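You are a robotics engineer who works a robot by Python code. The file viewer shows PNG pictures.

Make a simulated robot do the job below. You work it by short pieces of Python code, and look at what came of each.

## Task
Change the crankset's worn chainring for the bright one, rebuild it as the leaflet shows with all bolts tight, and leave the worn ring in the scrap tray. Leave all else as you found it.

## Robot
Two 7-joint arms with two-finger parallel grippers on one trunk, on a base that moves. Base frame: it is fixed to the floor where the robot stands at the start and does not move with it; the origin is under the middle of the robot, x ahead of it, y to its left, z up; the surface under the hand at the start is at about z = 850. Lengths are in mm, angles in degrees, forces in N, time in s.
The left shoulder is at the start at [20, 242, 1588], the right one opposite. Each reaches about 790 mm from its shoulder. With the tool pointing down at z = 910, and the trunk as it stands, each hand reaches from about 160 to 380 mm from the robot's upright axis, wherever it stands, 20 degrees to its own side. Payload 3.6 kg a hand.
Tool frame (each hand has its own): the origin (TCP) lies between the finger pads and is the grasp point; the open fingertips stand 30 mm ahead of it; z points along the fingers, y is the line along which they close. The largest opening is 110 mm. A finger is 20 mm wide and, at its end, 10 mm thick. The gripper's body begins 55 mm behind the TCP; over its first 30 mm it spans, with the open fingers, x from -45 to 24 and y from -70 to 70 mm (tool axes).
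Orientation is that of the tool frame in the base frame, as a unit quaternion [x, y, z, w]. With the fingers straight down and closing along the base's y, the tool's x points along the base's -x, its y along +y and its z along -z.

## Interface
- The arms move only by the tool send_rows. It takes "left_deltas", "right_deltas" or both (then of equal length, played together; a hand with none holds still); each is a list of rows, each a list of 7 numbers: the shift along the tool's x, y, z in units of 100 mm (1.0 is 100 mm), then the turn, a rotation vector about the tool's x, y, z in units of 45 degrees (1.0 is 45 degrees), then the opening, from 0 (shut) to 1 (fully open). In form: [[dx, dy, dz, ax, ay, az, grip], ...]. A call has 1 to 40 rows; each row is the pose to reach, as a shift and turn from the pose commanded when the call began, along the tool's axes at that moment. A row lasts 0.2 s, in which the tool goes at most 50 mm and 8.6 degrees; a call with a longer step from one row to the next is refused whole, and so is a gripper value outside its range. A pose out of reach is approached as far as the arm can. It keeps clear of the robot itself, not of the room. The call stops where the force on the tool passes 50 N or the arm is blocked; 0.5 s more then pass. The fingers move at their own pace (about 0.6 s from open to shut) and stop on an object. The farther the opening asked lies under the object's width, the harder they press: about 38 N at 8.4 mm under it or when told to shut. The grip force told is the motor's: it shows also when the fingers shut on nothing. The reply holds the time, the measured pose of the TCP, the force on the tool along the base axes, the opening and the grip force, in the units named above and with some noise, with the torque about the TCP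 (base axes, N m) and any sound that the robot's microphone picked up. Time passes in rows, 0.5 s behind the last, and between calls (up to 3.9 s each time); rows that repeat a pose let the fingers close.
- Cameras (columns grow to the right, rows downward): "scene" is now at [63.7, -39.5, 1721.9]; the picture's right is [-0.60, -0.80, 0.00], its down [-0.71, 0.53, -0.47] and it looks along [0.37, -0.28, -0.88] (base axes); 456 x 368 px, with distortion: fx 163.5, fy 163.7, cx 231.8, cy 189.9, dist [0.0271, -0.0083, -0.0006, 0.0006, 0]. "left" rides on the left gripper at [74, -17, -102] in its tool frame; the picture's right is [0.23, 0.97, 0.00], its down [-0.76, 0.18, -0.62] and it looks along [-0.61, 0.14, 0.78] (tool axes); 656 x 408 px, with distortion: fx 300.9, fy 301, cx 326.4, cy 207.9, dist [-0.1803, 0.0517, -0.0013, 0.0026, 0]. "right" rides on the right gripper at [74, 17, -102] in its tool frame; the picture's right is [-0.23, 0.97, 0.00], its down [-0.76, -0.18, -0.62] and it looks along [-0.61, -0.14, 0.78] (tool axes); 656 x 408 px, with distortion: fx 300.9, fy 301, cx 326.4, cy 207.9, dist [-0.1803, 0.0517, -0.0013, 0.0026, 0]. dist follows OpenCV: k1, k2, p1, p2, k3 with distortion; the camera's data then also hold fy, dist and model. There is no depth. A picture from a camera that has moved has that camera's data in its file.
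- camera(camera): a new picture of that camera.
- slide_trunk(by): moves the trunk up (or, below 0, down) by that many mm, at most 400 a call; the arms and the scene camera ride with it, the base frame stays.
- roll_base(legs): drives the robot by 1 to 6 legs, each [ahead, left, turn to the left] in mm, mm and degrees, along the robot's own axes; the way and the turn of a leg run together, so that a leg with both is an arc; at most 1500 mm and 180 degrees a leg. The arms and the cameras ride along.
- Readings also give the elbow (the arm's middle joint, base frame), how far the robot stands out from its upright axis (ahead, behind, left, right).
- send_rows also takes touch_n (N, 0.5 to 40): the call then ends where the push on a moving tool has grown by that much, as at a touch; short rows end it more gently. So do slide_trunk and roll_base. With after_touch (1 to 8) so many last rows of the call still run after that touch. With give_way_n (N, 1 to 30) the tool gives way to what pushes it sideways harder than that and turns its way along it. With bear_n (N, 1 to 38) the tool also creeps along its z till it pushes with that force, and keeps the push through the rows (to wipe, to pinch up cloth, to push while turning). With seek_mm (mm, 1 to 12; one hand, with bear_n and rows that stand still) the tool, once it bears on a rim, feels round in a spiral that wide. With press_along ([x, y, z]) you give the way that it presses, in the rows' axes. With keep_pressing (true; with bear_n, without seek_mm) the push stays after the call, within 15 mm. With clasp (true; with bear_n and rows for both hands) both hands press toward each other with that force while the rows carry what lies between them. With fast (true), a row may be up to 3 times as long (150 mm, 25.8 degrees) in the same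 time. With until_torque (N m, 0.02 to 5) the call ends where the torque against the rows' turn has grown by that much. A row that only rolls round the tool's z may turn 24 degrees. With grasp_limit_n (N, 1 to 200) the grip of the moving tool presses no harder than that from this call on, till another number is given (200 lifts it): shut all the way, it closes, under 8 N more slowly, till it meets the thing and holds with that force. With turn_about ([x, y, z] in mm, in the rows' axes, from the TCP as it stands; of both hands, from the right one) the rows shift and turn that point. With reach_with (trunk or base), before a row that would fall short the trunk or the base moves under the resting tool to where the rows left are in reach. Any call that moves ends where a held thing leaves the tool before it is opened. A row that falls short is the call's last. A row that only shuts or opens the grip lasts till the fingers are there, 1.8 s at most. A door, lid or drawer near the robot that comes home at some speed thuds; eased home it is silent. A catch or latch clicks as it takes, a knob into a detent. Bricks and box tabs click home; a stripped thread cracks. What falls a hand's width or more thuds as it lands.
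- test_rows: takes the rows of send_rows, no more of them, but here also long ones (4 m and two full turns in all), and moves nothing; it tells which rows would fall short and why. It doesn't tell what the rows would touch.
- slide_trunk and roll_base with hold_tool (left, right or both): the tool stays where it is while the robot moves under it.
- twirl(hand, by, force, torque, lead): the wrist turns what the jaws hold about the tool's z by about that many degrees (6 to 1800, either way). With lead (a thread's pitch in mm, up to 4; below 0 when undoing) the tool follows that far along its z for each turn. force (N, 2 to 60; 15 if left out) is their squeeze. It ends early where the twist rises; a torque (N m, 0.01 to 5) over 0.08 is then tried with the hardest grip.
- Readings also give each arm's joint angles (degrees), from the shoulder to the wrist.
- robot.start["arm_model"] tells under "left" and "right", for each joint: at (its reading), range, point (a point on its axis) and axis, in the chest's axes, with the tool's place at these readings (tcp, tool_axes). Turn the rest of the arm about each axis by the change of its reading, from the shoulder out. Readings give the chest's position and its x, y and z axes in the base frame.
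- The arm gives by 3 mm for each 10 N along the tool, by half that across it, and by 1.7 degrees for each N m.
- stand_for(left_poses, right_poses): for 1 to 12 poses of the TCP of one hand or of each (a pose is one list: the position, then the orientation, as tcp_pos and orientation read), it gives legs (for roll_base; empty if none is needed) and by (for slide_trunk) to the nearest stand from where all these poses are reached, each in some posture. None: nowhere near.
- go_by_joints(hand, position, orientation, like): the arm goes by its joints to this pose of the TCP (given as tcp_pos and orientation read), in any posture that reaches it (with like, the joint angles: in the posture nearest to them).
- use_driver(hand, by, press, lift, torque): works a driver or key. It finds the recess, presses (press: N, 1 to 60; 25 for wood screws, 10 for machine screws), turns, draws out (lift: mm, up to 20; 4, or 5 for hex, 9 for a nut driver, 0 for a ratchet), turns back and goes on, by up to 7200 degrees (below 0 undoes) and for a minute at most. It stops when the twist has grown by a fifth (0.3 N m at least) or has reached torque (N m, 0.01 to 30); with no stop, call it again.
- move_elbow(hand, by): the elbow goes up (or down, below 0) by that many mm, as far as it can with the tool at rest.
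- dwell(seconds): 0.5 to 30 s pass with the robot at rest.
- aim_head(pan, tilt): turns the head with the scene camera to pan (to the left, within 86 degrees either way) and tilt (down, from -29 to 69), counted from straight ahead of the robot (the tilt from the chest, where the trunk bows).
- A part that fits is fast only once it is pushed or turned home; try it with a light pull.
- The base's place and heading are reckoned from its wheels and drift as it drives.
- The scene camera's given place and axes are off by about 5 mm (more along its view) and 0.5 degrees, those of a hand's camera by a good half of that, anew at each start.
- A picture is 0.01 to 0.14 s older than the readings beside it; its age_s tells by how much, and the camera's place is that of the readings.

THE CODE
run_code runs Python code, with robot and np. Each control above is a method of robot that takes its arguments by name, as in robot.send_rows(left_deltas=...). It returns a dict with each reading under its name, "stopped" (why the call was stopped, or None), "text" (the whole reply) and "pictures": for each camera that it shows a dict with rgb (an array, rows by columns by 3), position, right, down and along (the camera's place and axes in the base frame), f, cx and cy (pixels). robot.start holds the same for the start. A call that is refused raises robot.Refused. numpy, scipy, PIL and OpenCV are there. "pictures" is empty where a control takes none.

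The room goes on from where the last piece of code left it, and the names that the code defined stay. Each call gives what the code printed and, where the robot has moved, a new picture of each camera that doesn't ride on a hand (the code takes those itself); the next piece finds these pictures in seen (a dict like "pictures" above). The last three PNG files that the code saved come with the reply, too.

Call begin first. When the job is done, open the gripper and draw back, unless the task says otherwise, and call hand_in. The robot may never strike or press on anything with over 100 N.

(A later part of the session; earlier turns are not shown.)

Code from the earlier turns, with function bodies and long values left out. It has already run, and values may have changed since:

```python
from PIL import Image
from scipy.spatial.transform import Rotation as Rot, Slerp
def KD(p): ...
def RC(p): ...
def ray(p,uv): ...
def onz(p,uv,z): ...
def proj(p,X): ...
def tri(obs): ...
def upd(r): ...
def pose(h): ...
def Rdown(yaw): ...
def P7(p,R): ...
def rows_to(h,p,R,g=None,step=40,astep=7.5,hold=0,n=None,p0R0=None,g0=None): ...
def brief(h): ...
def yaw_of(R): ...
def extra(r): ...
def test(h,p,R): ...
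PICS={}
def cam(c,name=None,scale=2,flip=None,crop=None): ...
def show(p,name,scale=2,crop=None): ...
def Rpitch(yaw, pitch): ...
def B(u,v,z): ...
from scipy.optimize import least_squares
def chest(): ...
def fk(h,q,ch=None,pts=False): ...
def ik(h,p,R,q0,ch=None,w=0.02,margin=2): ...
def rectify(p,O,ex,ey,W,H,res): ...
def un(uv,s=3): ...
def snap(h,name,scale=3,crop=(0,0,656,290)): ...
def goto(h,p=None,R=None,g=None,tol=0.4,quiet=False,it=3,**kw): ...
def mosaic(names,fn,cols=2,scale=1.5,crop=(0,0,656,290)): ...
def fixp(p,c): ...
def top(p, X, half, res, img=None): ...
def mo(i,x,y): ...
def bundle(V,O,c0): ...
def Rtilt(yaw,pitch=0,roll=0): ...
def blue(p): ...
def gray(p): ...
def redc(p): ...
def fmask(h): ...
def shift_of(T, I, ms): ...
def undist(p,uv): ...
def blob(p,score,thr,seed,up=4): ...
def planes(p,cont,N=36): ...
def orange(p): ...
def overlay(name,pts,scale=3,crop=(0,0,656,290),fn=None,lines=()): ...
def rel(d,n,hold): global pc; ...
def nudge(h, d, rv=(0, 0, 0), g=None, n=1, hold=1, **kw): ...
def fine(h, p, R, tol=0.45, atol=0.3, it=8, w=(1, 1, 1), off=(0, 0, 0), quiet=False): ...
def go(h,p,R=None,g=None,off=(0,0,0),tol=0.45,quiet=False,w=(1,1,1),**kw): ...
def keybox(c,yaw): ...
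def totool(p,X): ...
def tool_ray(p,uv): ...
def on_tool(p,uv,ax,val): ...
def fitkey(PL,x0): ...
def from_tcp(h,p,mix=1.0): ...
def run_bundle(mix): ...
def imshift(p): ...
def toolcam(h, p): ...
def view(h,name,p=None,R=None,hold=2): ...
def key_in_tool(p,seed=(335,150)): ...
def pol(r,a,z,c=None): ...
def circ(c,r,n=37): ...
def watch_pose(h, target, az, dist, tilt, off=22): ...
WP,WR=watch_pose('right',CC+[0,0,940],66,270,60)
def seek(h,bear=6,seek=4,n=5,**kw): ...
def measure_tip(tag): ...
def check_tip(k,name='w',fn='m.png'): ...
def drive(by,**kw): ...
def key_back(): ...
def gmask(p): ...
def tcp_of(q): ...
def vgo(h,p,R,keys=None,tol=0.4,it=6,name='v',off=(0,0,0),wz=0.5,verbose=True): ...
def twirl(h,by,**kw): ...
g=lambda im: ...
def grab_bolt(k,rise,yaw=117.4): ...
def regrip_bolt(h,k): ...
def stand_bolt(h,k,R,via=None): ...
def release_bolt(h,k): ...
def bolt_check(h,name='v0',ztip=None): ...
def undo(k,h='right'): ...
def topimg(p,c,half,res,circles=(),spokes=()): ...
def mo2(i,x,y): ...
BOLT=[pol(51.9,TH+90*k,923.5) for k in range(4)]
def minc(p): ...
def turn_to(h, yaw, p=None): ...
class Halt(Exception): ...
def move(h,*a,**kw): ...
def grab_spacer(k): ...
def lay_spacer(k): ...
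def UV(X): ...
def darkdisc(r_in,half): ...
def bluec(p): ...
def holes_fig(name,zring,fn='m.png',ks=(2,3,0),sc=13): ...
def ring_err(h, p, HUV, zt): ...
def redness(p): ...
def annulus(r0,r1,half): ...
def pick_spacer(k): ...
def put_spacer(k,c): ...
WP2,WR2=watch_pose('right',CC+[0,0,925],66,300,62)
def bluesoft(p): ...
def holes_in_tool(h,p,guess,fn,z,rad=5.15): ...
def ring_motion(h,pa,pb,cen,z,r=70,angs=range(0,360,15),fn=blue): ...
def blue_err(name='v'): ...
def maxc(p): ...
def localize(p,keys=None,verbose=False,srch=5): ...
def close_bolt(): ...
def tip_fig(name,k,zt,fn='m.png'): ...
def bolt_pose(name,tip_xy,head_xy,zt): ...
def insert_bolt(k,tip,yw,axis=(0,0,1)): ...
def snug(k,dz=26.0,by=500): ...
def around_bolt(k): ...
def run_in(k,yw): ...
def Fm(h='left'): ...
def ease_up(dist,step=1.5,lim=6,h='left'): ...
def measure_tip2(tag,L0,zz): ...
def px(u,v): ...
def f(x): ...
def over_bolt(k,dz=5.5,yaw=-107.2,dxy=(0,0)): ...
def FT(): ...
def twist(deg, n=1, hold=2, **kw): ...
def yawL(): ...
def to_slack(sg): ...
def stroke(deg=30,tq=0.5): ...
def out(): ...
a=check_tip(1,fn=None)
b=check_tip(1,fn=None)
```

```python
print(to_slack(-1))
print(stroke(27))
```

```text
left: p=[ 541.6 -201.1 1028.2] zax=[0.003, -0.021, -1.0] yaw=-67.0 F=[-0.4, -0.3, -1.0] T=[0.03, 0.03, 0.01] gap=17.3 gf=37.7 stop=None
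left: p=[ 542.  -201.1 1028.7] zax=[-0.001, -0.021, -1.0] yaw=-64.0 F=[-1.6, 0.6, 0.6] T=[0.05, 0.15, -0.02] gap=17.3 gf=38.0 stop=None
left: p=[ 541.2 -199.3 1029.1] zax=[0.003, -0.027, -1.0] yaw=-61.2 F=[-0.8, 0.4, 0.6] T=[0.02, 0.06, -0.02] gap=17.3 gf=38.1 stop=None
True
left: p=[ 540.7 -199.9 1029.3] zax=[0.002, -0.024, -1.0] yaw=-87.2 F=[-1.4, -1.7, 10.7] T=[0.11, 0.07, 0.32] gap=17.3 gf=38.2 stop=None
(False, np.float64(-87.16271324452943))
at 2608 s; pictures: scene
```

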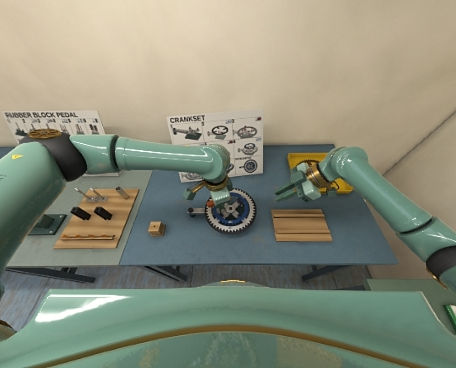

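```python
for i in range(13):
    r=twist(-3); F,T_=FT()
    if r['stopped'] or T_[2]<-0.13 or np.linalg.norm(F)>16: break
```

```text
left: p=[ 540.6 -200.1 1029.3] zax=[0.005, -0.024, -1.0] yaw=-84.6 F=[-0.6, -1.1, 7.2] T=[0.12, 0.08, 0.21] gap=17.3 gf=38.0 stop=None
left: p=[ 540.8 -200.  1029.3] zax=[0.002, -0.025, -1.0] yaw=-82.0 F=[-0.8, -1.5, 8.0] T=[0.0, 0.09, 0.13] gap=17.3 gf=38.4 stop=None
left: p=[ 541.1 -199.8 1029.3] zax=[0.001, -0.027, -1.0] yaw=-79.0 F=[-0.9, -0.9, 7.5] T=[0.03, 0.08, 0.02] gap=17.3 gf=38.0 stop=None
left: p=[ 541.9 -199.9 1028.9] zax=[0.002, -0.03, -1.0] yaw=-76.2 F=[-1.3, -0.6, 10.7] T=[0.09, 0.08, 0.01] gap=17.3 gf=37.9 stop=None
left: p=[ 542.  -199.7 1028.9] zax=[0.003, -0.027, -1.0] yaw=-73.2 F=[-1.0, 0.3, 10.0] T=[0.07, 0.14, -0.06] gap=17.3 gf=37.3 stop=None
left: p=[ 541.8 -199.4 1028.9] zax=[0.004, -0.03, -1.0] yaw=-70.4 F=[-0.2, -0.6, 10.6] T=[0.01, -0.02, -0.05] gap=17.3 gf=37.9 stop=None
left: p=[ 542.  -199.9 1028.9] zax=[0.005, -0.025, -1.0] yaw=-66.9 F=[0.1, 1.6, 10.3] T=[0.13, 0.08, -0.04] gap=17.3 gf=37.7 stop=None
left: p=[ 542.  -200.2 1028.9] zax=[0.005, -0.022, -1.0] yaw=-64.2 F=[0.5, 1.3, 10.6] T=[0.14, 0.11, -0.02] gap=17.3 gf=37.6 stop=None
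left: p=[ 542.3 -199.4 1028.9] zax=[0.003, -0.027, -1.0] yaw=-61.1 F=[-1.3, 1.3, 11.0] T=[0.09, 0.09, -0.02] gap=17.3 gf=38.3 stop=None
left: p=[ 541.2 -199.4 1029.4] zax=[0.007, -0.029, -1.0] yaw=-58.1 F=[0.2, 0.4, 8.9] T=[0.04, -0.01, -0.05] gap=17.3 gf=38.0 stop=None
left: p=[ 541.5 -199.9 1029.3] zax=[-0.001, -0.031, -1.0] yaw=-55.3 F=[0.1, -0.1, 11.1] T=[0.03, 0.02, 0.0] gap=17.3 gf=37.7 stop=None
left: p=[ 540.4 -199.4 1030.3] zax=[0.01, -0.025, -1.0] yaw=-52.2 F=[-0.3, -0.6, 7.3] T=[0.03, 0.05, -0.09] gap=17.3 gf=38.3 stop=None
left: p=[ 540.6 -199.8 1030.2] zax=[0.01, -0.022, -1.0] yaw=-49.5 F=[0.5, 0.1, 8.7] T=[0.11, -0.11, -0.21] gap=17.3 gf=38.1 stop=None
at 2617 s; pictures: scene
```

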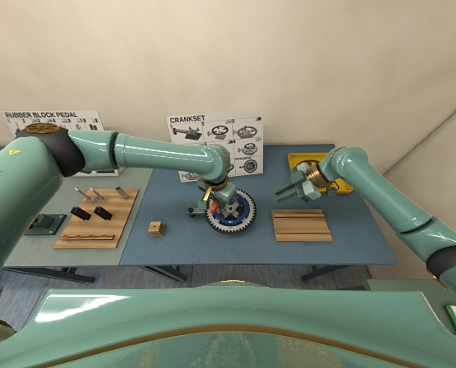

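```python
import io,contextlib
def quiet_call(f,*a,**k):
    with contextlib.redirect_stdout(io.StringIO()): return f(*a,**k)
def back_scan(nmax=11):
    L=[]; z=0
    for i in range(nmax):
        r=quiet_call(twist,-3); F,T_=FT(); L.append((round(yawL()),round(T_[2],2)))
        assert not r['stopped'] and np.linalg.norm(F)<18, brief('left')
        z=z+1 if T_[2]<0.045 else 0
        if z>=4: break
    print('back',[(a,float(b)) for a,b in L]); return L
twist(22,n=5,hold=0)
print(stroke(yawL()+97,0.8))
L=back_scan()
```

```text
left: p=[ 541.2 -201.1 1028.3] zax=[0.008, -0.02, -1.0] yaw=-70.9 F=[0.2, 2.4, 14.7] T=[0.35, 0.03, -0.02] gap=17.3 gf=38.0 stop=None
left: p=[ 539.5 -201.5 1029.5] zax=[0.004, -0.023, -1.0] yaw=-96.2 F=[-0.6, 0.2, 7.5] T=[0.24, 0.18, 0.33] gap=17.4 gf=37.7 stop=None
(False, np.float64(-96.16625706337693))
back [(-94, 0.12), (-91, 0.09), (-88, 0.01), (-85, -0.01), (-82, -0.03), (-79, -0.03)]
at 2626 s; pictures: scene
```

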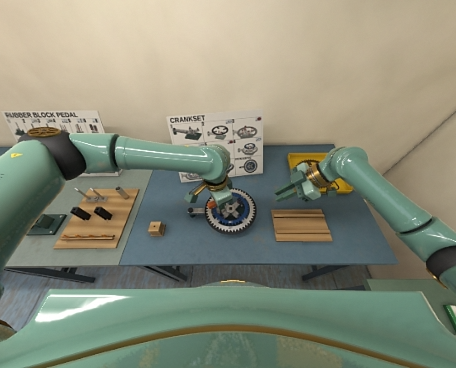

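```python
print(stroke(yawL()+106,0.8))
L=back_scan()
```

```text
left: p=[ 539.8 -201.  1028.4] zax=[-0.002, -0.03, -1.0] yaw=-105.0 F=[0.8, 1.1, 8.3] T=[0.14, 0.22, 0.44] gap=17.4 gf=38.1 stop=None
(False, np.float64(-104.95807339003525))
back [(-103, -0.03), (-100, 0.11), (-97, 0.05), (-94, 0.01), (-91, -0.04), (-88, -0.01), (-85, -0.02)]
at 2634 s; pictures: scene
```

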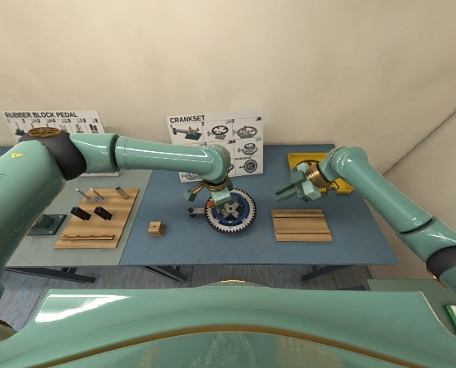

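```python
print(stroke(yawL()+112,0.8))
L=back_scan()
print(stroke(26,0.5))
L=back_scan()
```

```text
left: p=[ 539.9 -201.3 1029.7] zax=[0.002, -0.023, -1.0] yaw=-110.5 F=[1.1, 2.1, 10.3] T=[0.14, 0.16, 0.45] gap=17.4 gf=37.6 stop=None
(False, np.float64(-110.46326214673596))
back [(-109, 0.07), (-106, 0.12), (-103, 0.12), (-100, 0.06), (-97, -0.01), (-94, -0.03), (-91, -0.02), (-88, -0.05)]
left: p=[ 539.3 -201.1 1028.8] zax=[0.0, -0.03, -1.0] yaw=-105.0 F=[0.4, 1.1, 0.6] T=[-0.06, 0.1, 0.08] gap=17.4 gf=37.9 stop=stopped in row 9 (left hand): the torque grew by the amount asked; the commanded pose is now the measured one
(True, np.float64(-104.96034016430384))
back [(-102, 0.02), (-99, 0.0), (-96, 0.02), (-93, -0.02)]
at 2649 s; pictures: scene
```

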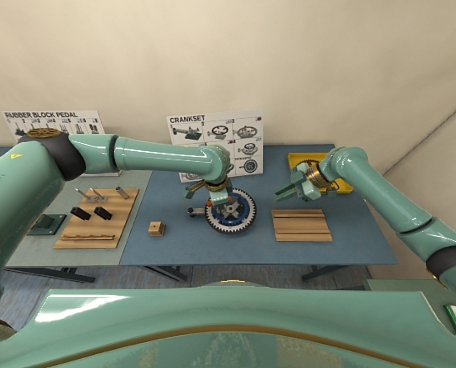

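```python
twist(-5,n=2)
out()
move('right',WP2,WR2,quiet=True)
over_bolt(0,dz=7)
a=check_tip(0,fn=None)
r=drive(360,lift=5)
b=check_tip(0,fn=None)
Image.fromarray(np.hstack([a,b])).save('m.png')
```

```text
left: p=[ 540.3 -199.3 1028.2] zax=[0.01, -0.03, -1.0] yaw=-87.9 F=[0.2, 0.6, 1.5] T=[0.02, -0.08, 0.02] gap=17.4 gf=37.9 stop=None
left: p=[ 539.8 -201.4 1028.9] zax=[0.01, -0.03, -1.0] yaw=-88.1 F=[0.6, 0.0, 0.0] T=[0.05, -0.09, 0.01] gap=17.4 gf=38.4 stop=None
left: p=[ 539.6 -201.  1031.3] zax=[0.002, -0.024, -1.0] yaw=-87.9 F=[0.7, 0.4, -0.3] T=[0.02, 0.02, 0.02] gap=17.4 gf=38.2 stop=None
left: p=[ 538.8 -201.2 1034.6] zax=[0.002, -0.024, -1.0] yaw=-87.9 F=[-0.1, -0.5, -0.2] T=[-0.02, -0.01, -0.02] gap=17.4 gf=38.0 stop=None
left: p=[ 539.9 -201.8 1036.1] zax=[0.002, -0.024, -1.0] yaw=-87.9 F=[1.3, -0.1, -0.5] T=[0.03, 0.04, 0.01] gap=17.3 gf=38.0 stop=None
left: p=[ 540.1 -200.7 1054.5] zax=[0.002, -0.027, -1.0] yaw=-88.0 F=[0.7, 0.2, -0.4] T=[-0.01, -0.01, 0.02] gap=17.3 gf=38.5 stop=None
(array([ 1.79,  1.18, -2.34]), np.float64(0.12146380302295742))
fine 6 its e=[-0.59  0.33  0.8 ] rv=[-0.09 -0.07  0.05]
left: p=[ 610.7 -224.  1035.7] zax=[-0.001, 0.002, -1.0] yaw=-107.2 F=[-0.2, 1.2, -0.4] T=[0.01, 0.01, -0.03] gap=17.3 gf=38.2 stop=None
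34 s left: p=[ 610.6 -222.5 1027.7] zax=[-0.035, -0.023, -0.999] yaw=-147.3 F=[-1.6, -2.0, 1.3] T=[0.12, 0.03, 0.05] gap=17.4 gf=37.8 stop=the grip bears no more twist stops so far: 1, the hardest at 85 N | turned: 20.0 | stopped: the grip bears no more twist
at 2695 s; pictures: scene, m.png
```

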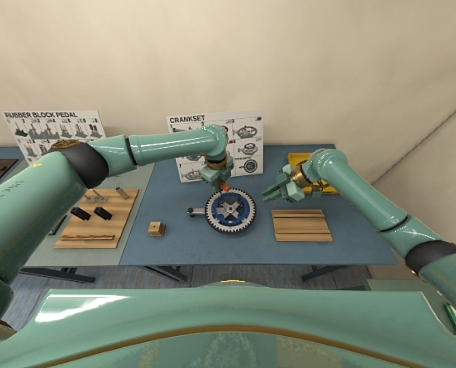

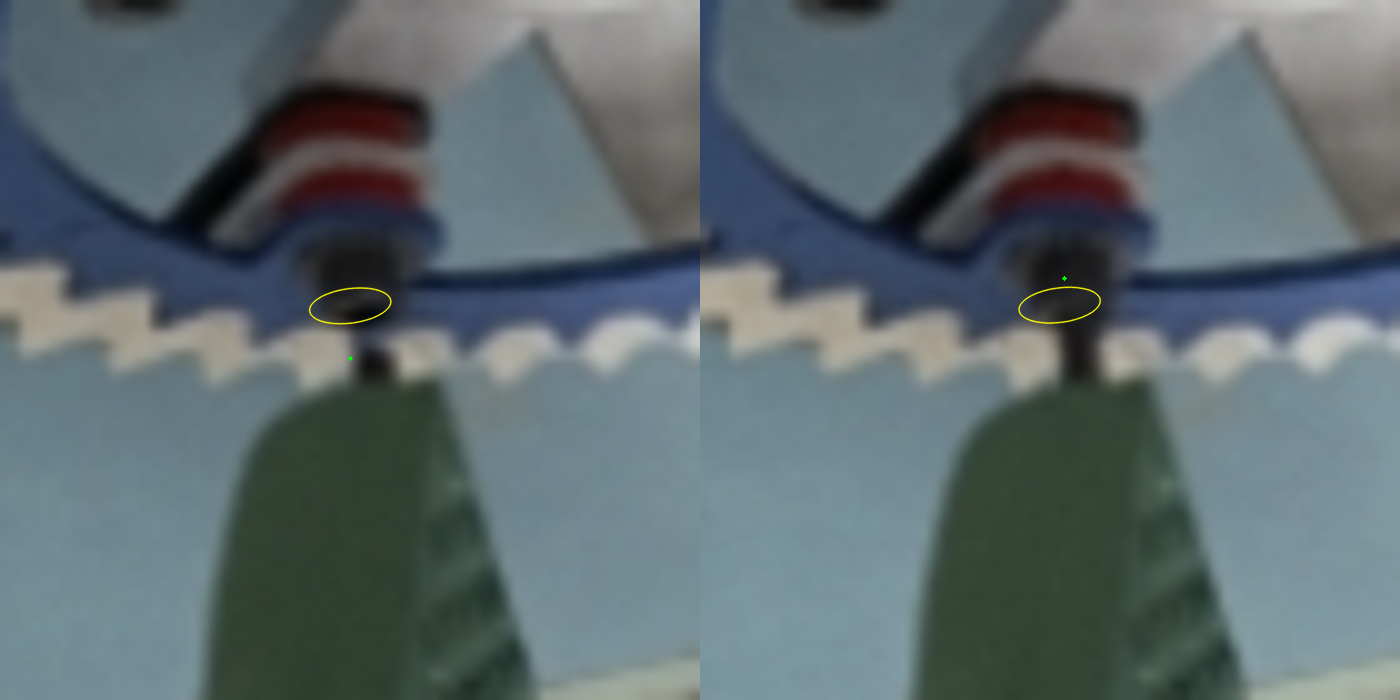

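```python
L=back_scan()
print(stroke(27,0.5))
L=back_scan()
```

```text
back [(-144, 0.11), (-142, 0.13), (-138, 0.15), (-135, 0.07), (-133, -0.01), (-130, 0.01), (-127, -0.02), (-124, -0.02)]
left: p=[ 610.5 -222.2 1028.8] zax=[-0.035, -0.027, -0.999] yaw=-142.3 F=[-1.3, -1.1, 0.9] T=[0.1, -0.03, 0.14] gap=17.4 gf=38.1 stop=stopped in row 9 (left hand): the torque grew by the amount asked; the commanded pose is now the measured one
(True, np.float64(-142.29591939458945))
back [(-139, 0.06), (-136, -0.01), (-133, -0.02), (-130, -0.01), (-127, 0.0)]
at 2707 s; pictures: scene
```

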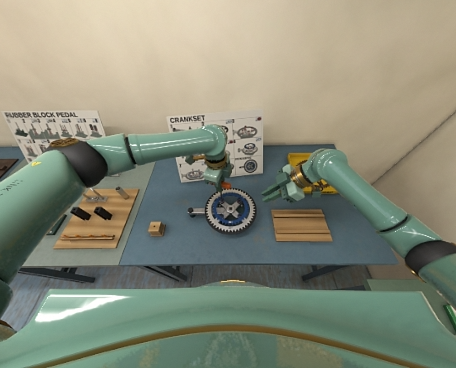

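```python
print(stroke(yawL()+152,0.8))
L=back_scan()
```

```text
left: p=[ 608.9 -222.  1028.5] zax=[-0.03, -0.027, -0.999] yaw=-150.8 F=[-2.2, 1.1, 11.0] T=[0.3, -0.07, 0.46] gap=17.4 gf=37.7 stop=None
(False, np.float64(-150.79662219252427))
back [(-149, 0.07), (-146, 0.02), (-143, 0.11), (-140, 0.1), (-137, 0.04), (-134, -0.06), (-131, -0.02), (-128, -0.02)]
at 2717 s; pictures: scene
```

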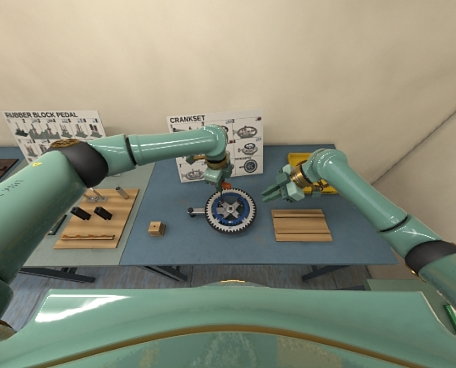

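```python
twist(-4,n=2)
out()
move('right',WP,WR,quiet=True)
measure_tip2('mu',106,1050)
```

```text
left: p=[ 610.3 -224.7 1029.3] zax=[-0.032, -0.026, -0.999] yaw=-123.9 F=[0.1, 0.6, 10.5] T=[0.13, -0.07, -0.04] gap=17.3 gf=37.9 stop=None
left: p=[ 612.2 -223.2 1028.7] zax=[-0.035, -0.028, -0.999] yaw=-123.9 F=[0.9, 0.0, 4.7] T=[0.01, 0.04, -0.04] gap=17.3 gf=38.4 stop=None
left: p=[ 612.4 -223.1 1028.7] zax=[-0.036, -0.03, -0.999] yaw=-123.8 F=[-0.6, 0.8, 1.2] T=[0.11, -0.01, 0.01] gap=17.3 gf=38.0 stop=None
left: p=[ 610.2 -224.1 1032.2] zax=[-0.032, -0.024, -0.999] yaw=-123.8 F=[1.7, 1.2, 0.2] T=[0.12, -0.05, -0.02] gap=17.3 gf=38.6 stop=None
left: p=[ 610.7 -223.2 1035. ] zax=[-0.034, -0.03, -0.999] yaw=-123.8 F=[0.6, -0.1, -0.7] T=[-0.02, 0.04, -0.03] gap=17.3 gf=37.8 stop=None
left: p=[ 611.3 -223.4 1035.7] zax=[-0.034, -0.03, -0.999] yaw=-123.8 F=[-0.3, 0.0, -0.2] T=[0.0, 0.0, 0.01] gap=17.3 gf=38.1 stop=None
left: p=[ 611.4 -223.5 1037.3] zax=[-0.035, -0.028, -0.999] yaw=-123.8 F=[-0.5, 0.1, -0.3] T=[0.03, -0.01, -0.02] gap=17.3 gf=38.2 stop=None
left: p=[ 613.3 -222.4 1054.6] zax=[-0.034, -0.03, -0.999] yaw=-123.8 F=[0.6, 0.0, 0.3] T=[-0.02, -0.02, 0.02] gap=17.3 gf=38.3 stop=None
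(array([ 1.53,  1.17, -2.37]), np.float64(0.10911419264332012))
at 2738 s; pictures: scene, m.png
```

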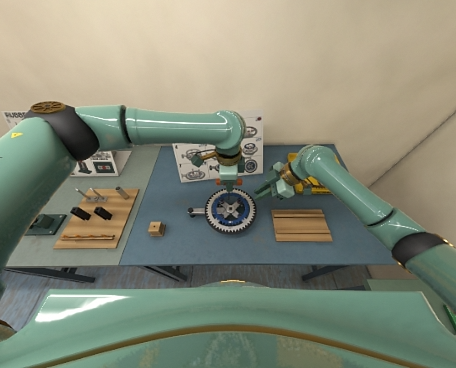

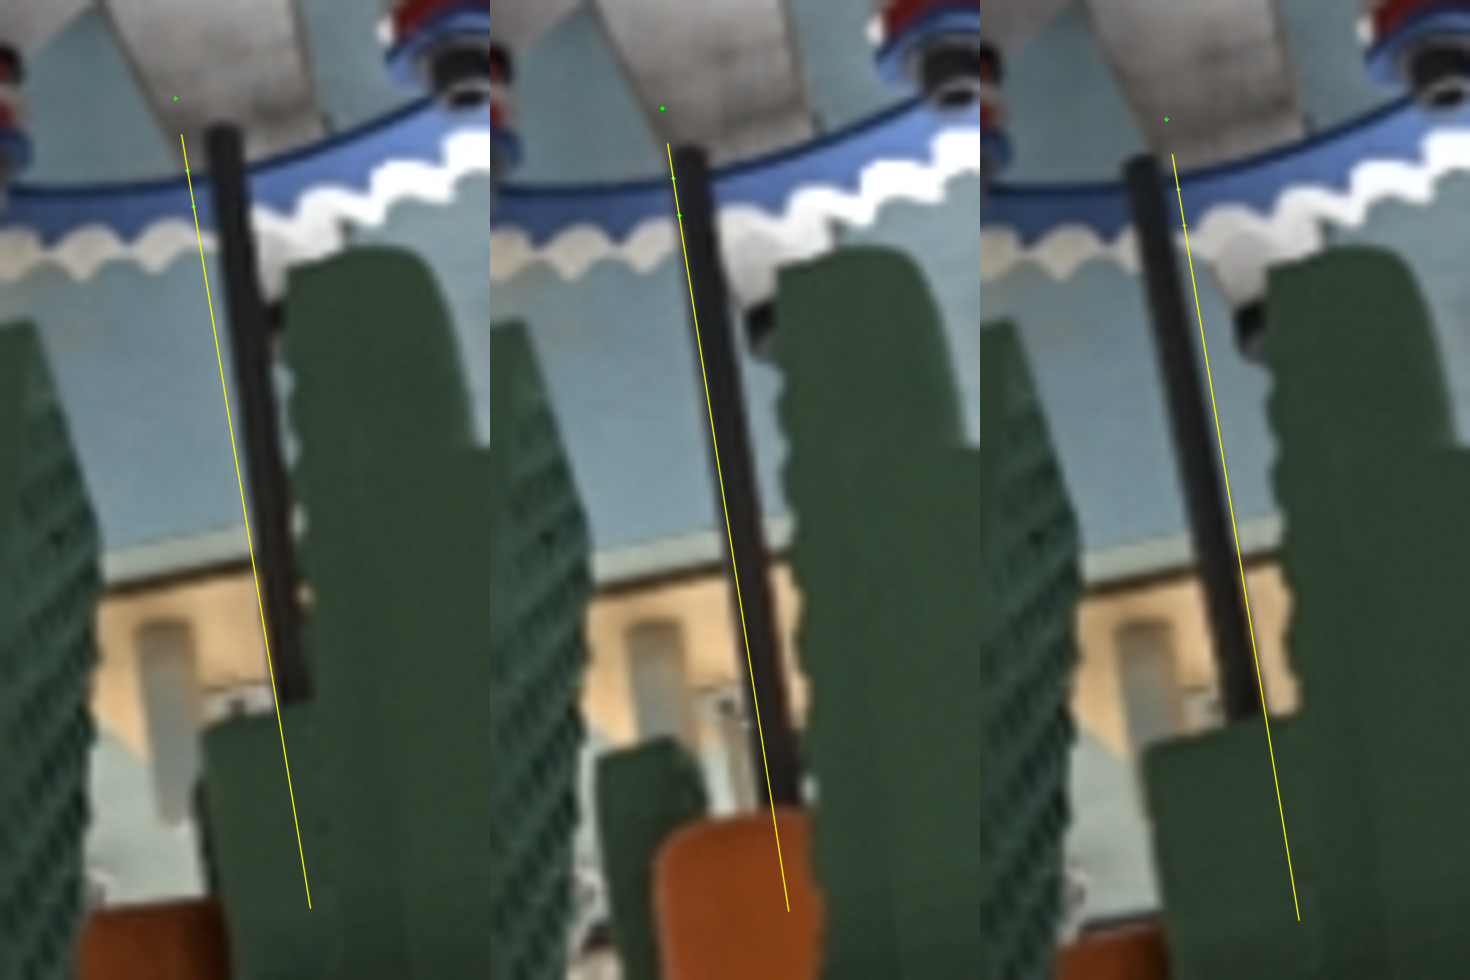

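```python
obs=[((223,133),(293,695)),((689-490,155),(778-490,800)),((1141-980,163),(1242-980,710))]
s=least_squares(f,[0,0,106,0,0]); print(s.x.round(3),s.fun.round(2))
KT=s.x[:3].copy(); KAX=np.array([s.x[3],s.x[4],1.0]); KAX/=np.linalg.norm(KAX)
print(np.degrees(np.arctan(s.x[3:])), KT-105.7*KAX)
```

```text
[  4.61  -1.18 105.9    0.03  -0.01] [-0.57 -1.08  0.42 -0.76  0.53 -0.13 -0.14  0.82  0.43]
[ 1.83 -0.5 ] [ 1.23 -0.25  0.26]
at 2738 s; pictures: none, as the robot has not moved
```

```python
RK=Rtilt(-107.2)*Rot.align_vectors([[0,0,1]],[KAX])[0]
H2=np.array([587.0,61.2,897.0])
move('left',[H2[0],H2[1],1095],Rtilt(-107.2),quiet=True)
move('left',H2+[0,0,50]-RK.apply(KT),RK,quiet=True)
r=move('left',H2+[0,0,12]-RK.apply(KT),RK,quiet=True,touch_n=3,step=8); print(brief('left'))
assert not r['stopped']
fine('left',H2+[0,0,10],RK,tol=0.9,off=KT,it=4)
r=nudge('left',[0,0,-18],n=12,hold=0,touch_n=3); print(brief('left'))
tp,tR=pose('left'); print('tip rel. hole',tp+tR.apply(KT)-H2)
if not r['stopped']:
    r=nudge('left',[0,0,-34],n=20,hold=0,touch_n=3); print(brief('left'))
    tp,tR=pose('left'); print('tip',tp+tR.apply(KT))
```

```text
left: p=[ 587.    62.7 1015.1] zax=[0.001, -0.029, -1.0] yaw=-107.1 F=[-0.4, -0.1, -0.7] T=[-0.01, 0.0, -0.01] gap=17.3 gf=37.9 stop=None
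fine 4 its e=[0.5  0.53 0.6 ] rv=[-0.18  0.04 -0.12]
left: p=[583.7  60.6 994.6] zax=[0.001, -0.032, -0.999] yaw=-107.1 F=[0.7, 0.0, -0.7] T=[0.02, -0.03, 0.02] gap=17.3 gf=38.4 stop=None
tip rel. hole [-2.97  0.8  -8.4 ]
left: p=[586.4  59.5 966. ] zax=[-0.0, -0.03, -1.0] yaw=-107.1 F=[-0.2, 0.7, -1.6] T=[0.03, 0.0, -0.04] gap=17.3 gf=38.3 stop=stopped in row 19 (left hand): the force on the tool changed by as much as was asked; the commanded pose now lies on the row's line, as far along as the tool got
tip [586.6   61.07 860.  ]
at 2752 s; pictures: scene
```

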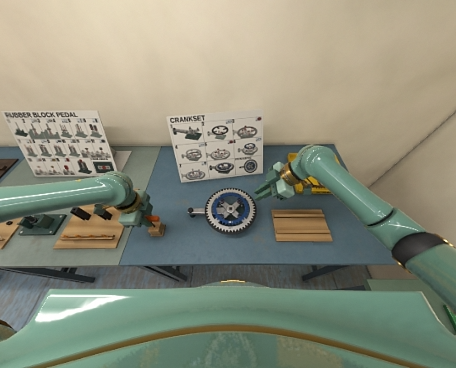

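```python
nudge('left',[0,0,0],g=0.2,hold=2)
nudge('left',[0,0,0],g=0.45,hold=3); print(brief('left'))
r=nudge('left',[0,0,60],n=10,hold=0,touch_n=4); print(brief('left')); assert not r['stopped']
nudge('left',[0,0,50],n=4,hold=1)
view('left','kf')
for n in ['k0','k1','k2','k3','k4','rc0','rc1','rc2','rc3','rc4','rc5','rc6','rc7','rc8','rc9','rc10','lc0','lc1','lc2','lc3','lc4','lc5','lc6','lc7']:
    p=PICS[n]; print(n,np.round(p['position']),np.round(p['along'],2))
print(PICS['rc0'].keys())
mosaic(['kf','k0','k1','k2'],'a.png',cols=2,scale=1.4)
mosaic(['rc0','rc1','rc2','rc3','rc4','rc5','rc6','rc7','rc8','rc9','rc10','lc0'],'b.png',cols=3,scale=1)
```

```text
left: p=[586.8  59.6 966.1] zax=[-0.0, -0.03, -1.0] yaw=-107.1 F=[1.0, 1.3, 0.4] T=[-0.01, 0.0, 0.0] gap=49.1 gf=0.0 stop=None
left: p=[ 586.5   59.5 1027.1] zax=[-0.0, -0.03, -1.0] yaw=-107.1 F=[0.6, 0.4, -0.3] T=[0.0, -0.02, 0.02] gap=49.1 gf=0.0 stop=None
k0 [ 504.   81. 1182.] [ 0.62 -0.05 -0.78]
k1 [ 602.  178. 1177.] [ 0.03 -0.62 -0.78]
k2 [ 426.   93. 1082.] [ 0.91 -0.15 -0.38]
k3 [ 625.  222. 1108.] [-0.12 -0.86 -0.5 ]
k4 [ 595.  134. 1122.] [-0.05 -0.62 -0.78]
rc0 [ 462. -233. 1105.] [ 0.6  -0.15 -0.78]
rc1 [ 490. -289. 1090.] [ 0.53  0.33 -0.78]
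rc2 [ 536. -334. 1130.] [ 0.15  0.61 -0.78]
rc3 [ 596. -315. 1088.] [-0.33  0.54 -0.78]
rc4 [ 644. -267. 1110.] [-0.61  0.14 -0.78]
rc5 [ 659. -348. 1118.] [-0.18  0.6  -0.78]
rc6 [ 456. -338. 1113.] [ 0.34  0.52 -0.78]
rc7 [ 548. -349. 1150.] [ 0.14  0.38 -0.91]
rc8 [ 442. -367. 1062.] [ 0.69  0.49 -0.53]
rc9 [ 425. -288. 1049.] [ 0.87  0.16 -0.47]
rc10 [ 475. -340. 1113.] [ 0.59  0.17 -0.79]
lc0 [ 476. -262. 1112.] [ 0.61  0.14 -0.78]
lc1 [ 428. -215. 1042.] [ 0.83 -0.31 -0.46]
lc2 [ 480. -107. 1083.] [ 0.52 -0.61 -0.6 ]
lc3 [ 489. -150. 1111.] [ 0.14 -0.61 -0.78]
lc4 [ 558. -144. 1146.] [ 0.07 -0.45 -0.89]
lc5 [ 660. -166. 1100.] [-0.37 -0.5  -0.78]
lc6 [ 663. -241. 1114.] [-0.62 -0.03 -0.78]
lc7 [ 619. -279. 1097.] [-0.43  0.45 -0.78]
dict_keys(['position', 'right', 'down', 'along', 'f', 'cx', 'cy', 'fy', 'dist', 'model', 'age_s', 'rgb', 'tcp'])
at 2759 s; pictures: scene, a.png, b.png
```

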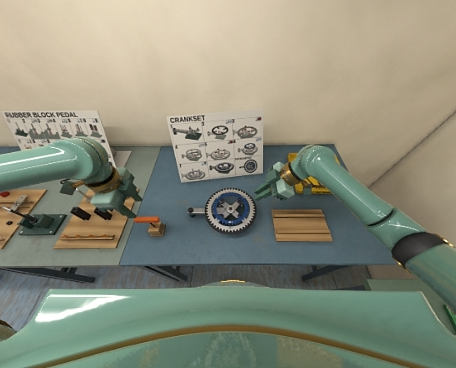

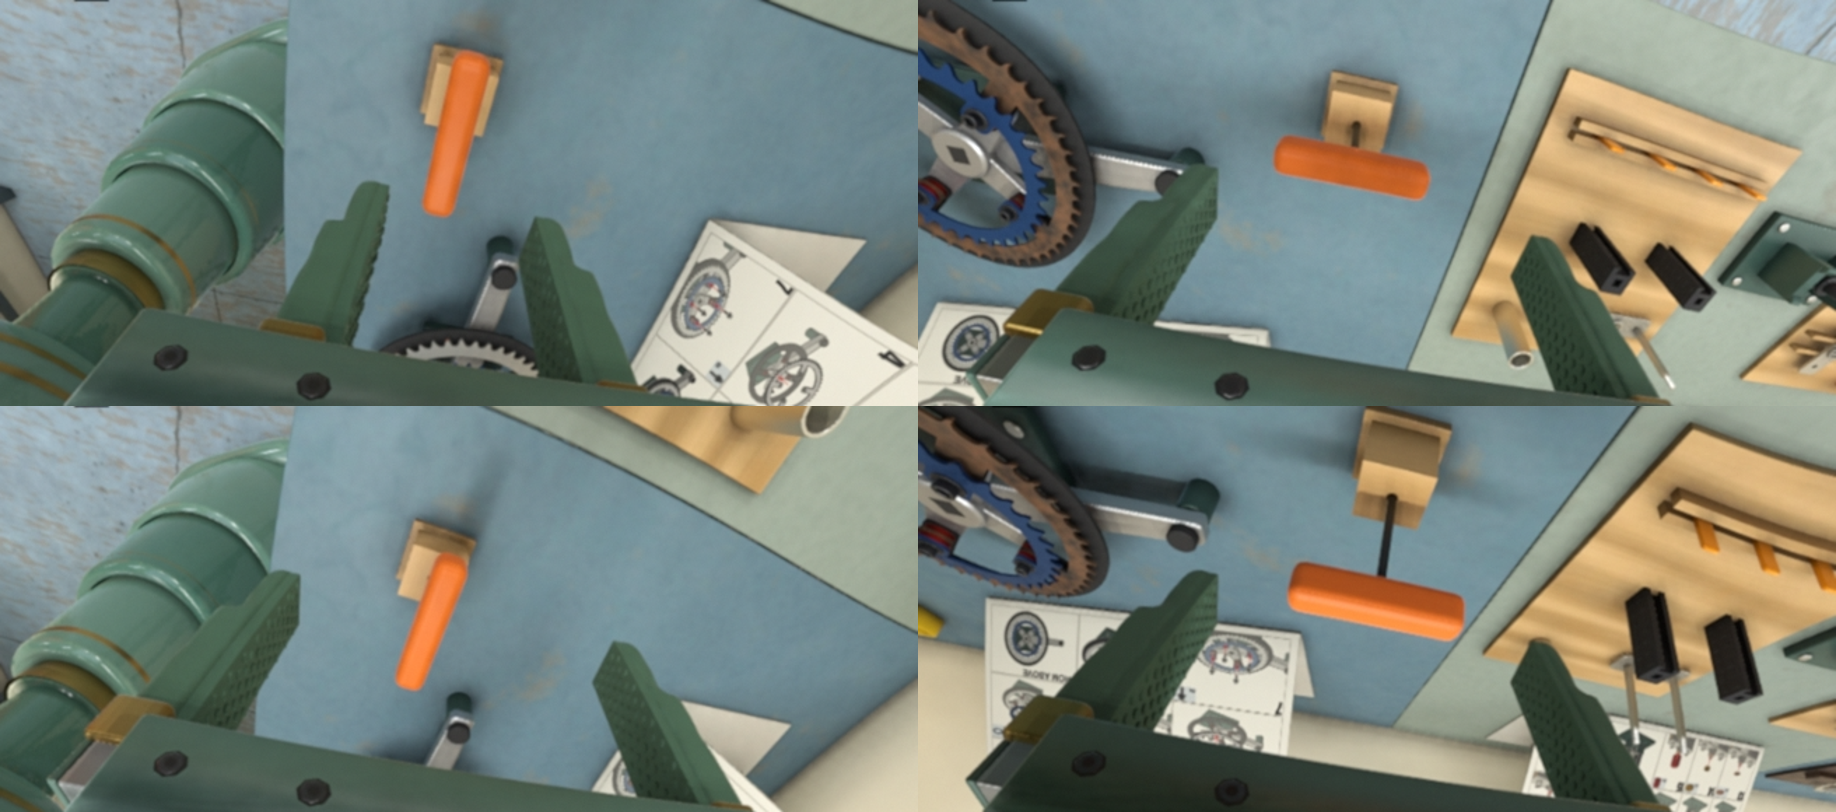

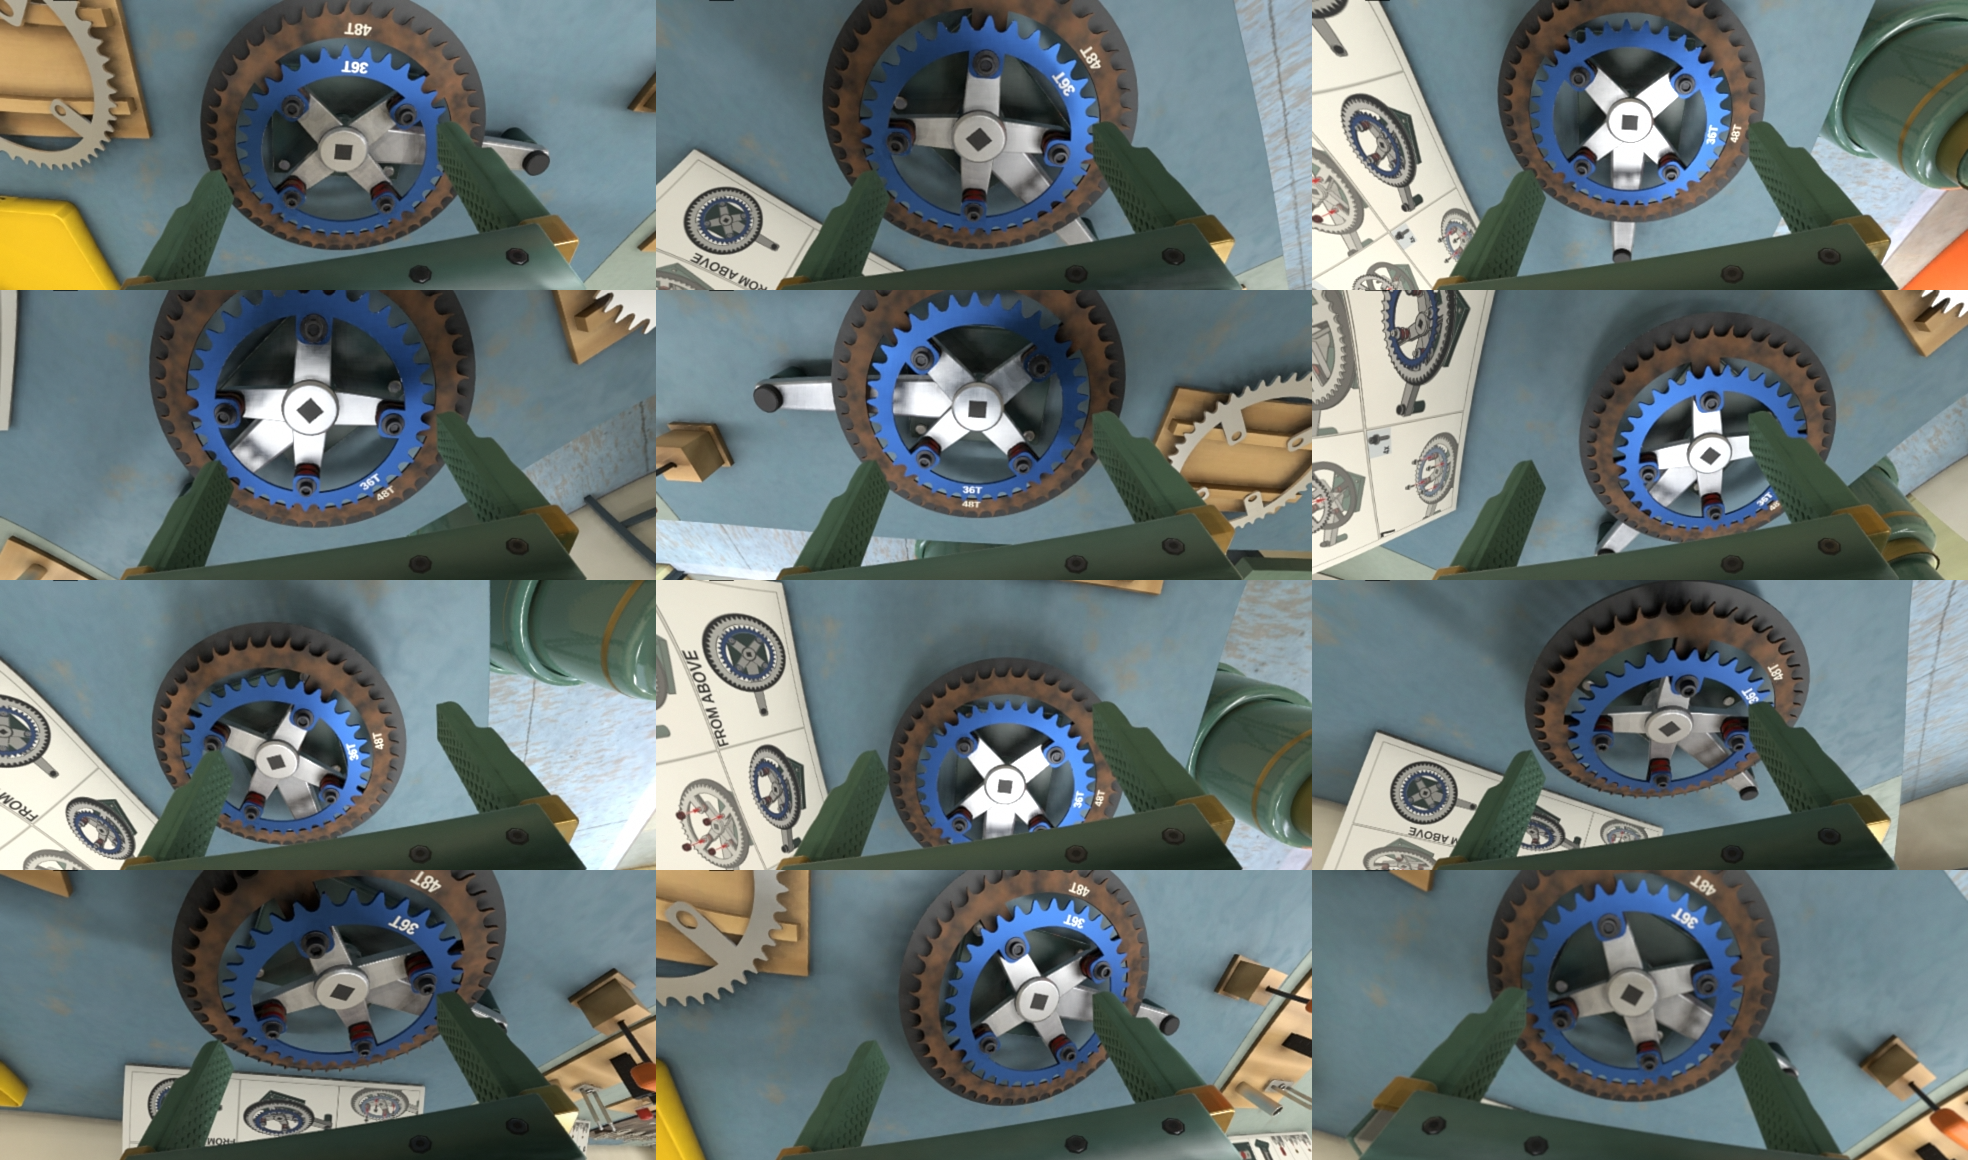

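```python
for n in ['rc9','rc8','rc2','lc1','lc2']:
    t=PICS[n]['tcp']; print(n,np.round(t[0],1),round(yaw_of(t[1])),t[1].apply([0,0,1]).round(2), np.round(t[0]+t[1].apply([0,55,30])),np.round(t[0]+t[1].apply([0,-55,30])))
move('left',B(600,220,1110),Rtilt(-80),g=1,quiet=True)
nudge('right',[0,0,20],g=1,n=3,hold=2)
for n in ['rc8','rc9']:
    t=PICS[n]['tcp']; assert (t[0]+t[1].apply([0,0,30]))[2]>950
    move('right',t[0]+[0,0,15],t[1],quiet=True)
    r=move('right',t[0],t[1],quiet=True,touch_n=4); assert not r['stopped']
    fine('right',t[0],t[1],tol=0.8,it=4)
    view('right','f'+n)
nudge('right',[0,0,40],n=3,hold=0)
def cmp(n,fn):
    rows=[]
    for m in (n,'f'+n):
        ims=[]
        for k in range(4):
            uv=proj(PICS[m],BOLT[k]-[0,0,10])[0].round().astype(int)
            ims.append(overlay(m,[],8,(uv[0]-30,uv[1]-30,uv[0]+30,uv[1]+30),lines=[circ(BOLT[k],4.5)])[::-1,::-1])
        rows.append(np.hstack(ims))
    Image.fromarray(np.vstack(rows)).save(fn)
cmp('rc8','a.png'); cmp('rc9','b.png')
```

```text
rc9 [ 531.8 -267.4  983.4] 20 [ 0.38  0.14 -0.92] [ 524. -212.  956.] [ 562. -315.  956.]
rc8 [ 527.1 -306.7  991.3] 45 [ 0.24  0.25 -0.94] [ 495. -260.  963.] [ 573. -338.  963.]
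rc2 [ 552.9 -260.6 1027.8] 90 [ 0.01 -0.   -1.  ] [ 498. -260.  997.] [ 608. -261.  998.]
lc1 [ 530.9 -254.4  977.2] -30 [ 0.36 -0.21 -0.91] [ 569. -213.  950.] [ 514. -308.  950.]
lc2 [ 543.3 -185.1 1003.4] -60 [ 0.13 -0.23 -0.97] [ 595. -164.  975.] [ 500. -219.  974.]
fine 4 its e=[-0.2 -0.5  0. ] rv=[-0.02 -0.01  0.1 ]
fine 4 its e=[ 2.2  0.2 -0.7] rv=[ 0.09  0.24 -0.08]
at 2772 s; pictures: scene, a.png, b.png
```

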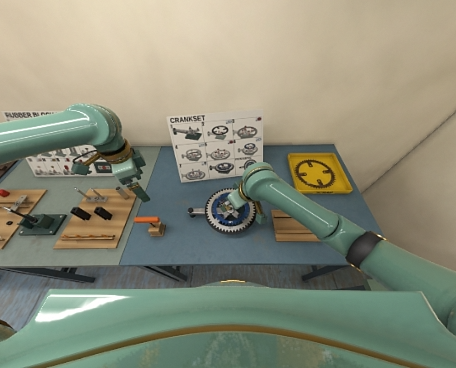

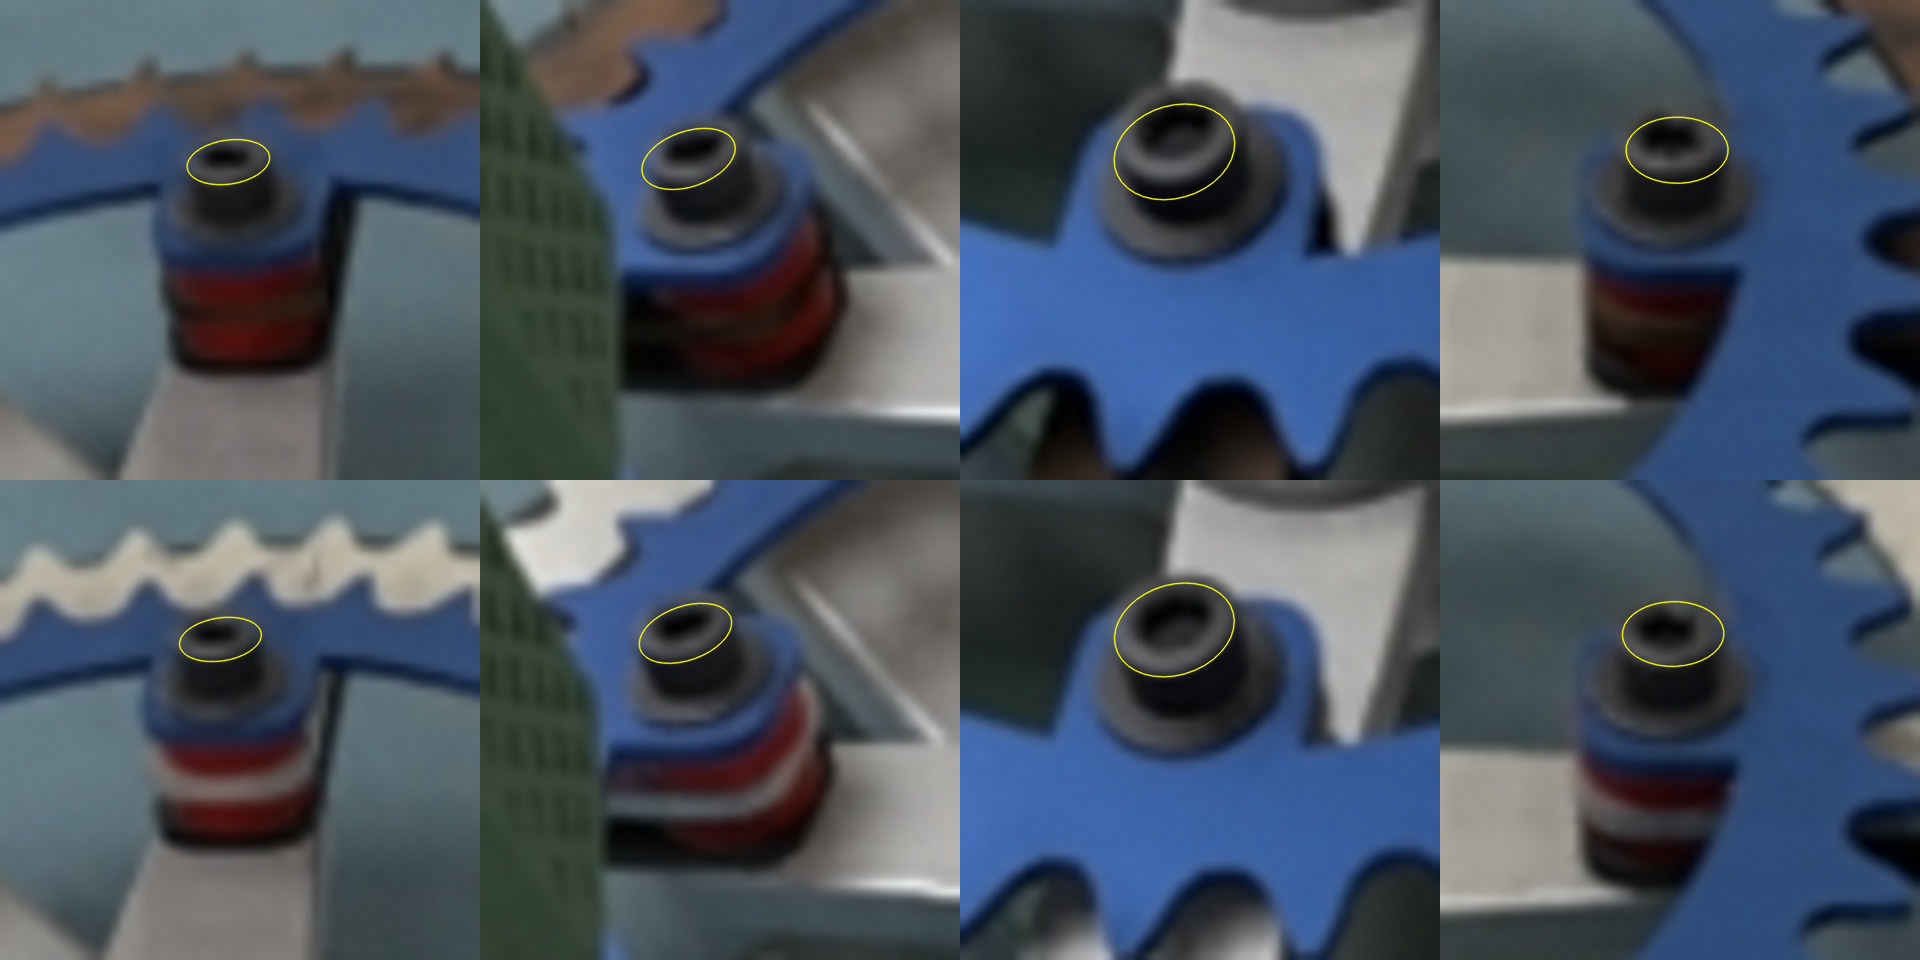

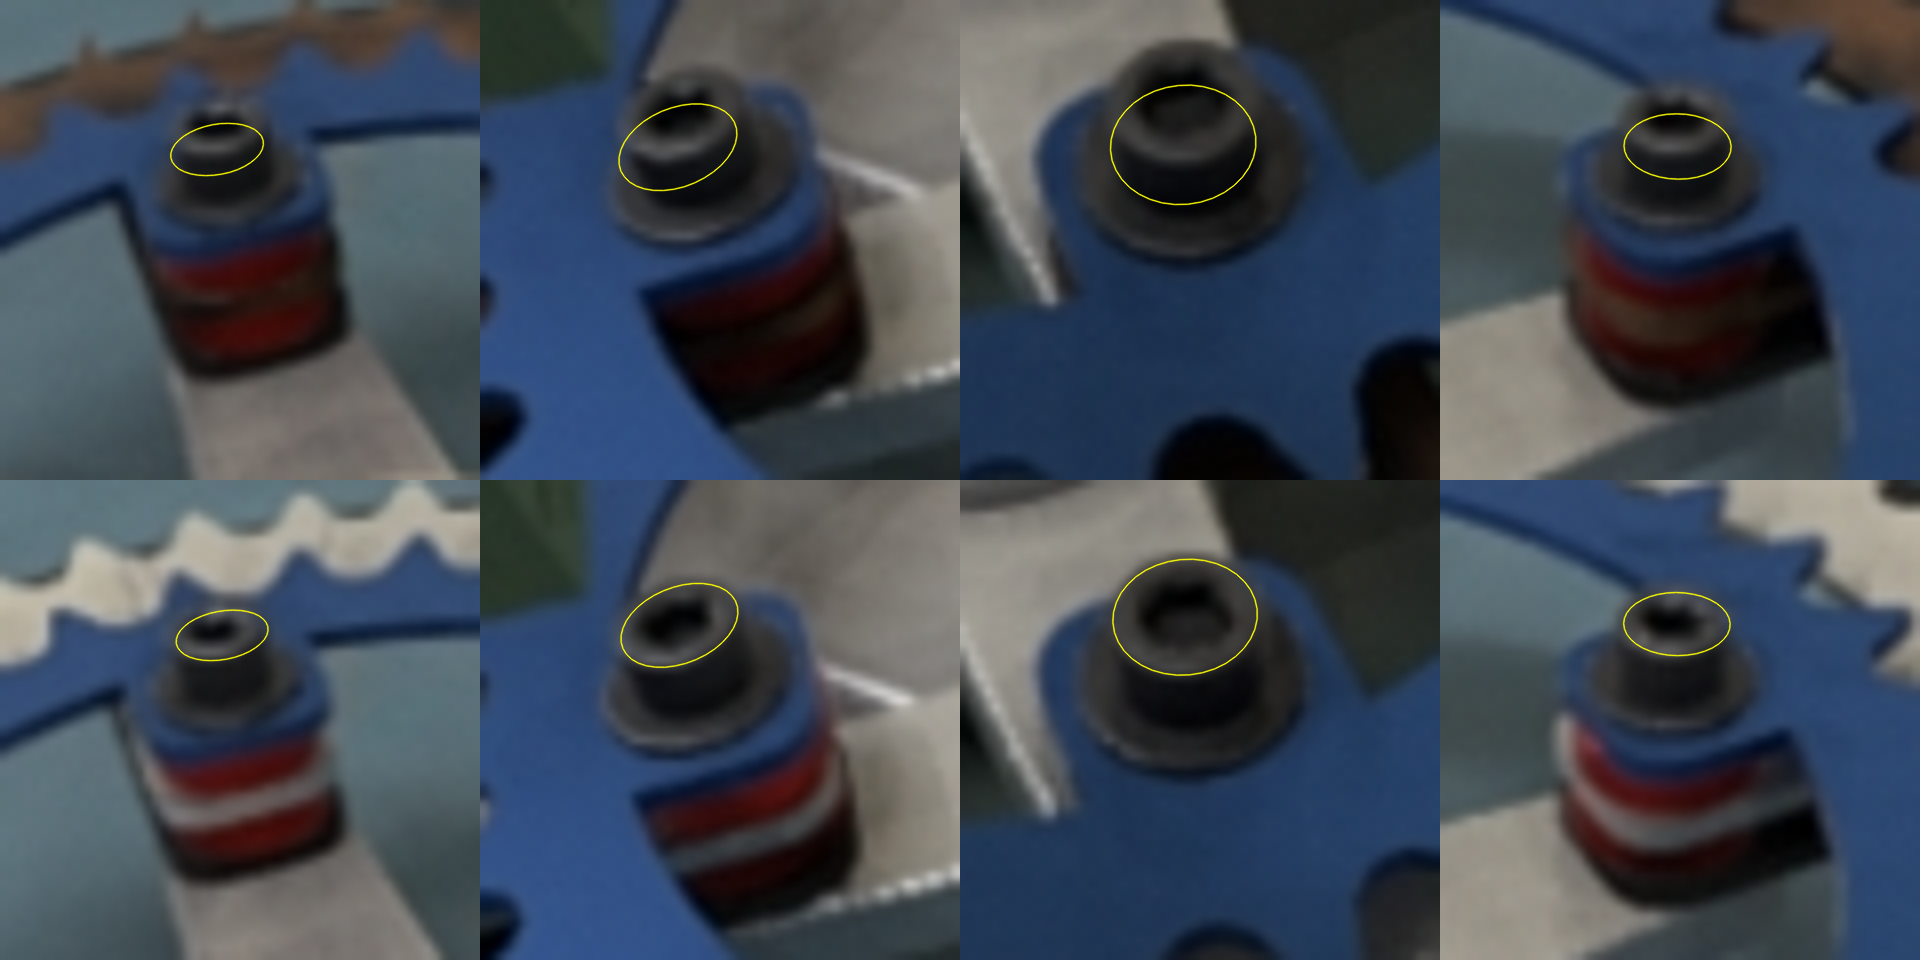

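```python
t=PICS['rc7']['tcp']
move('right',[t[0][0],t[0][1],max(t[0][2],1050)+30],t[1],quiet=True); view('right','fin1')
move('right',B(700,-470,1090),Rtilt(-12,20),quiet=True); view('right','fin2'); print(brief('right'))
ims=[Image.fromarray(PICS[n]['rgb']).rotate(180).resize((984,612),Image.LANCZOS) for n in ('fin1','fin2')]
Image.fromarray(np.hstack([np.array(i) for i in ims])).save('a.png')
```

```text
right: p=[ 518.6 -665.  1088.4] zax=[0.331, -0.071, -0.941] yaw=-12.1 F=[0.4, 0.6, -0.6] T=[0.02, -0.02, -0.01] gap=110.0 gf=0.1 stop=None
at 2778 s; pictures: scene, a.png
```

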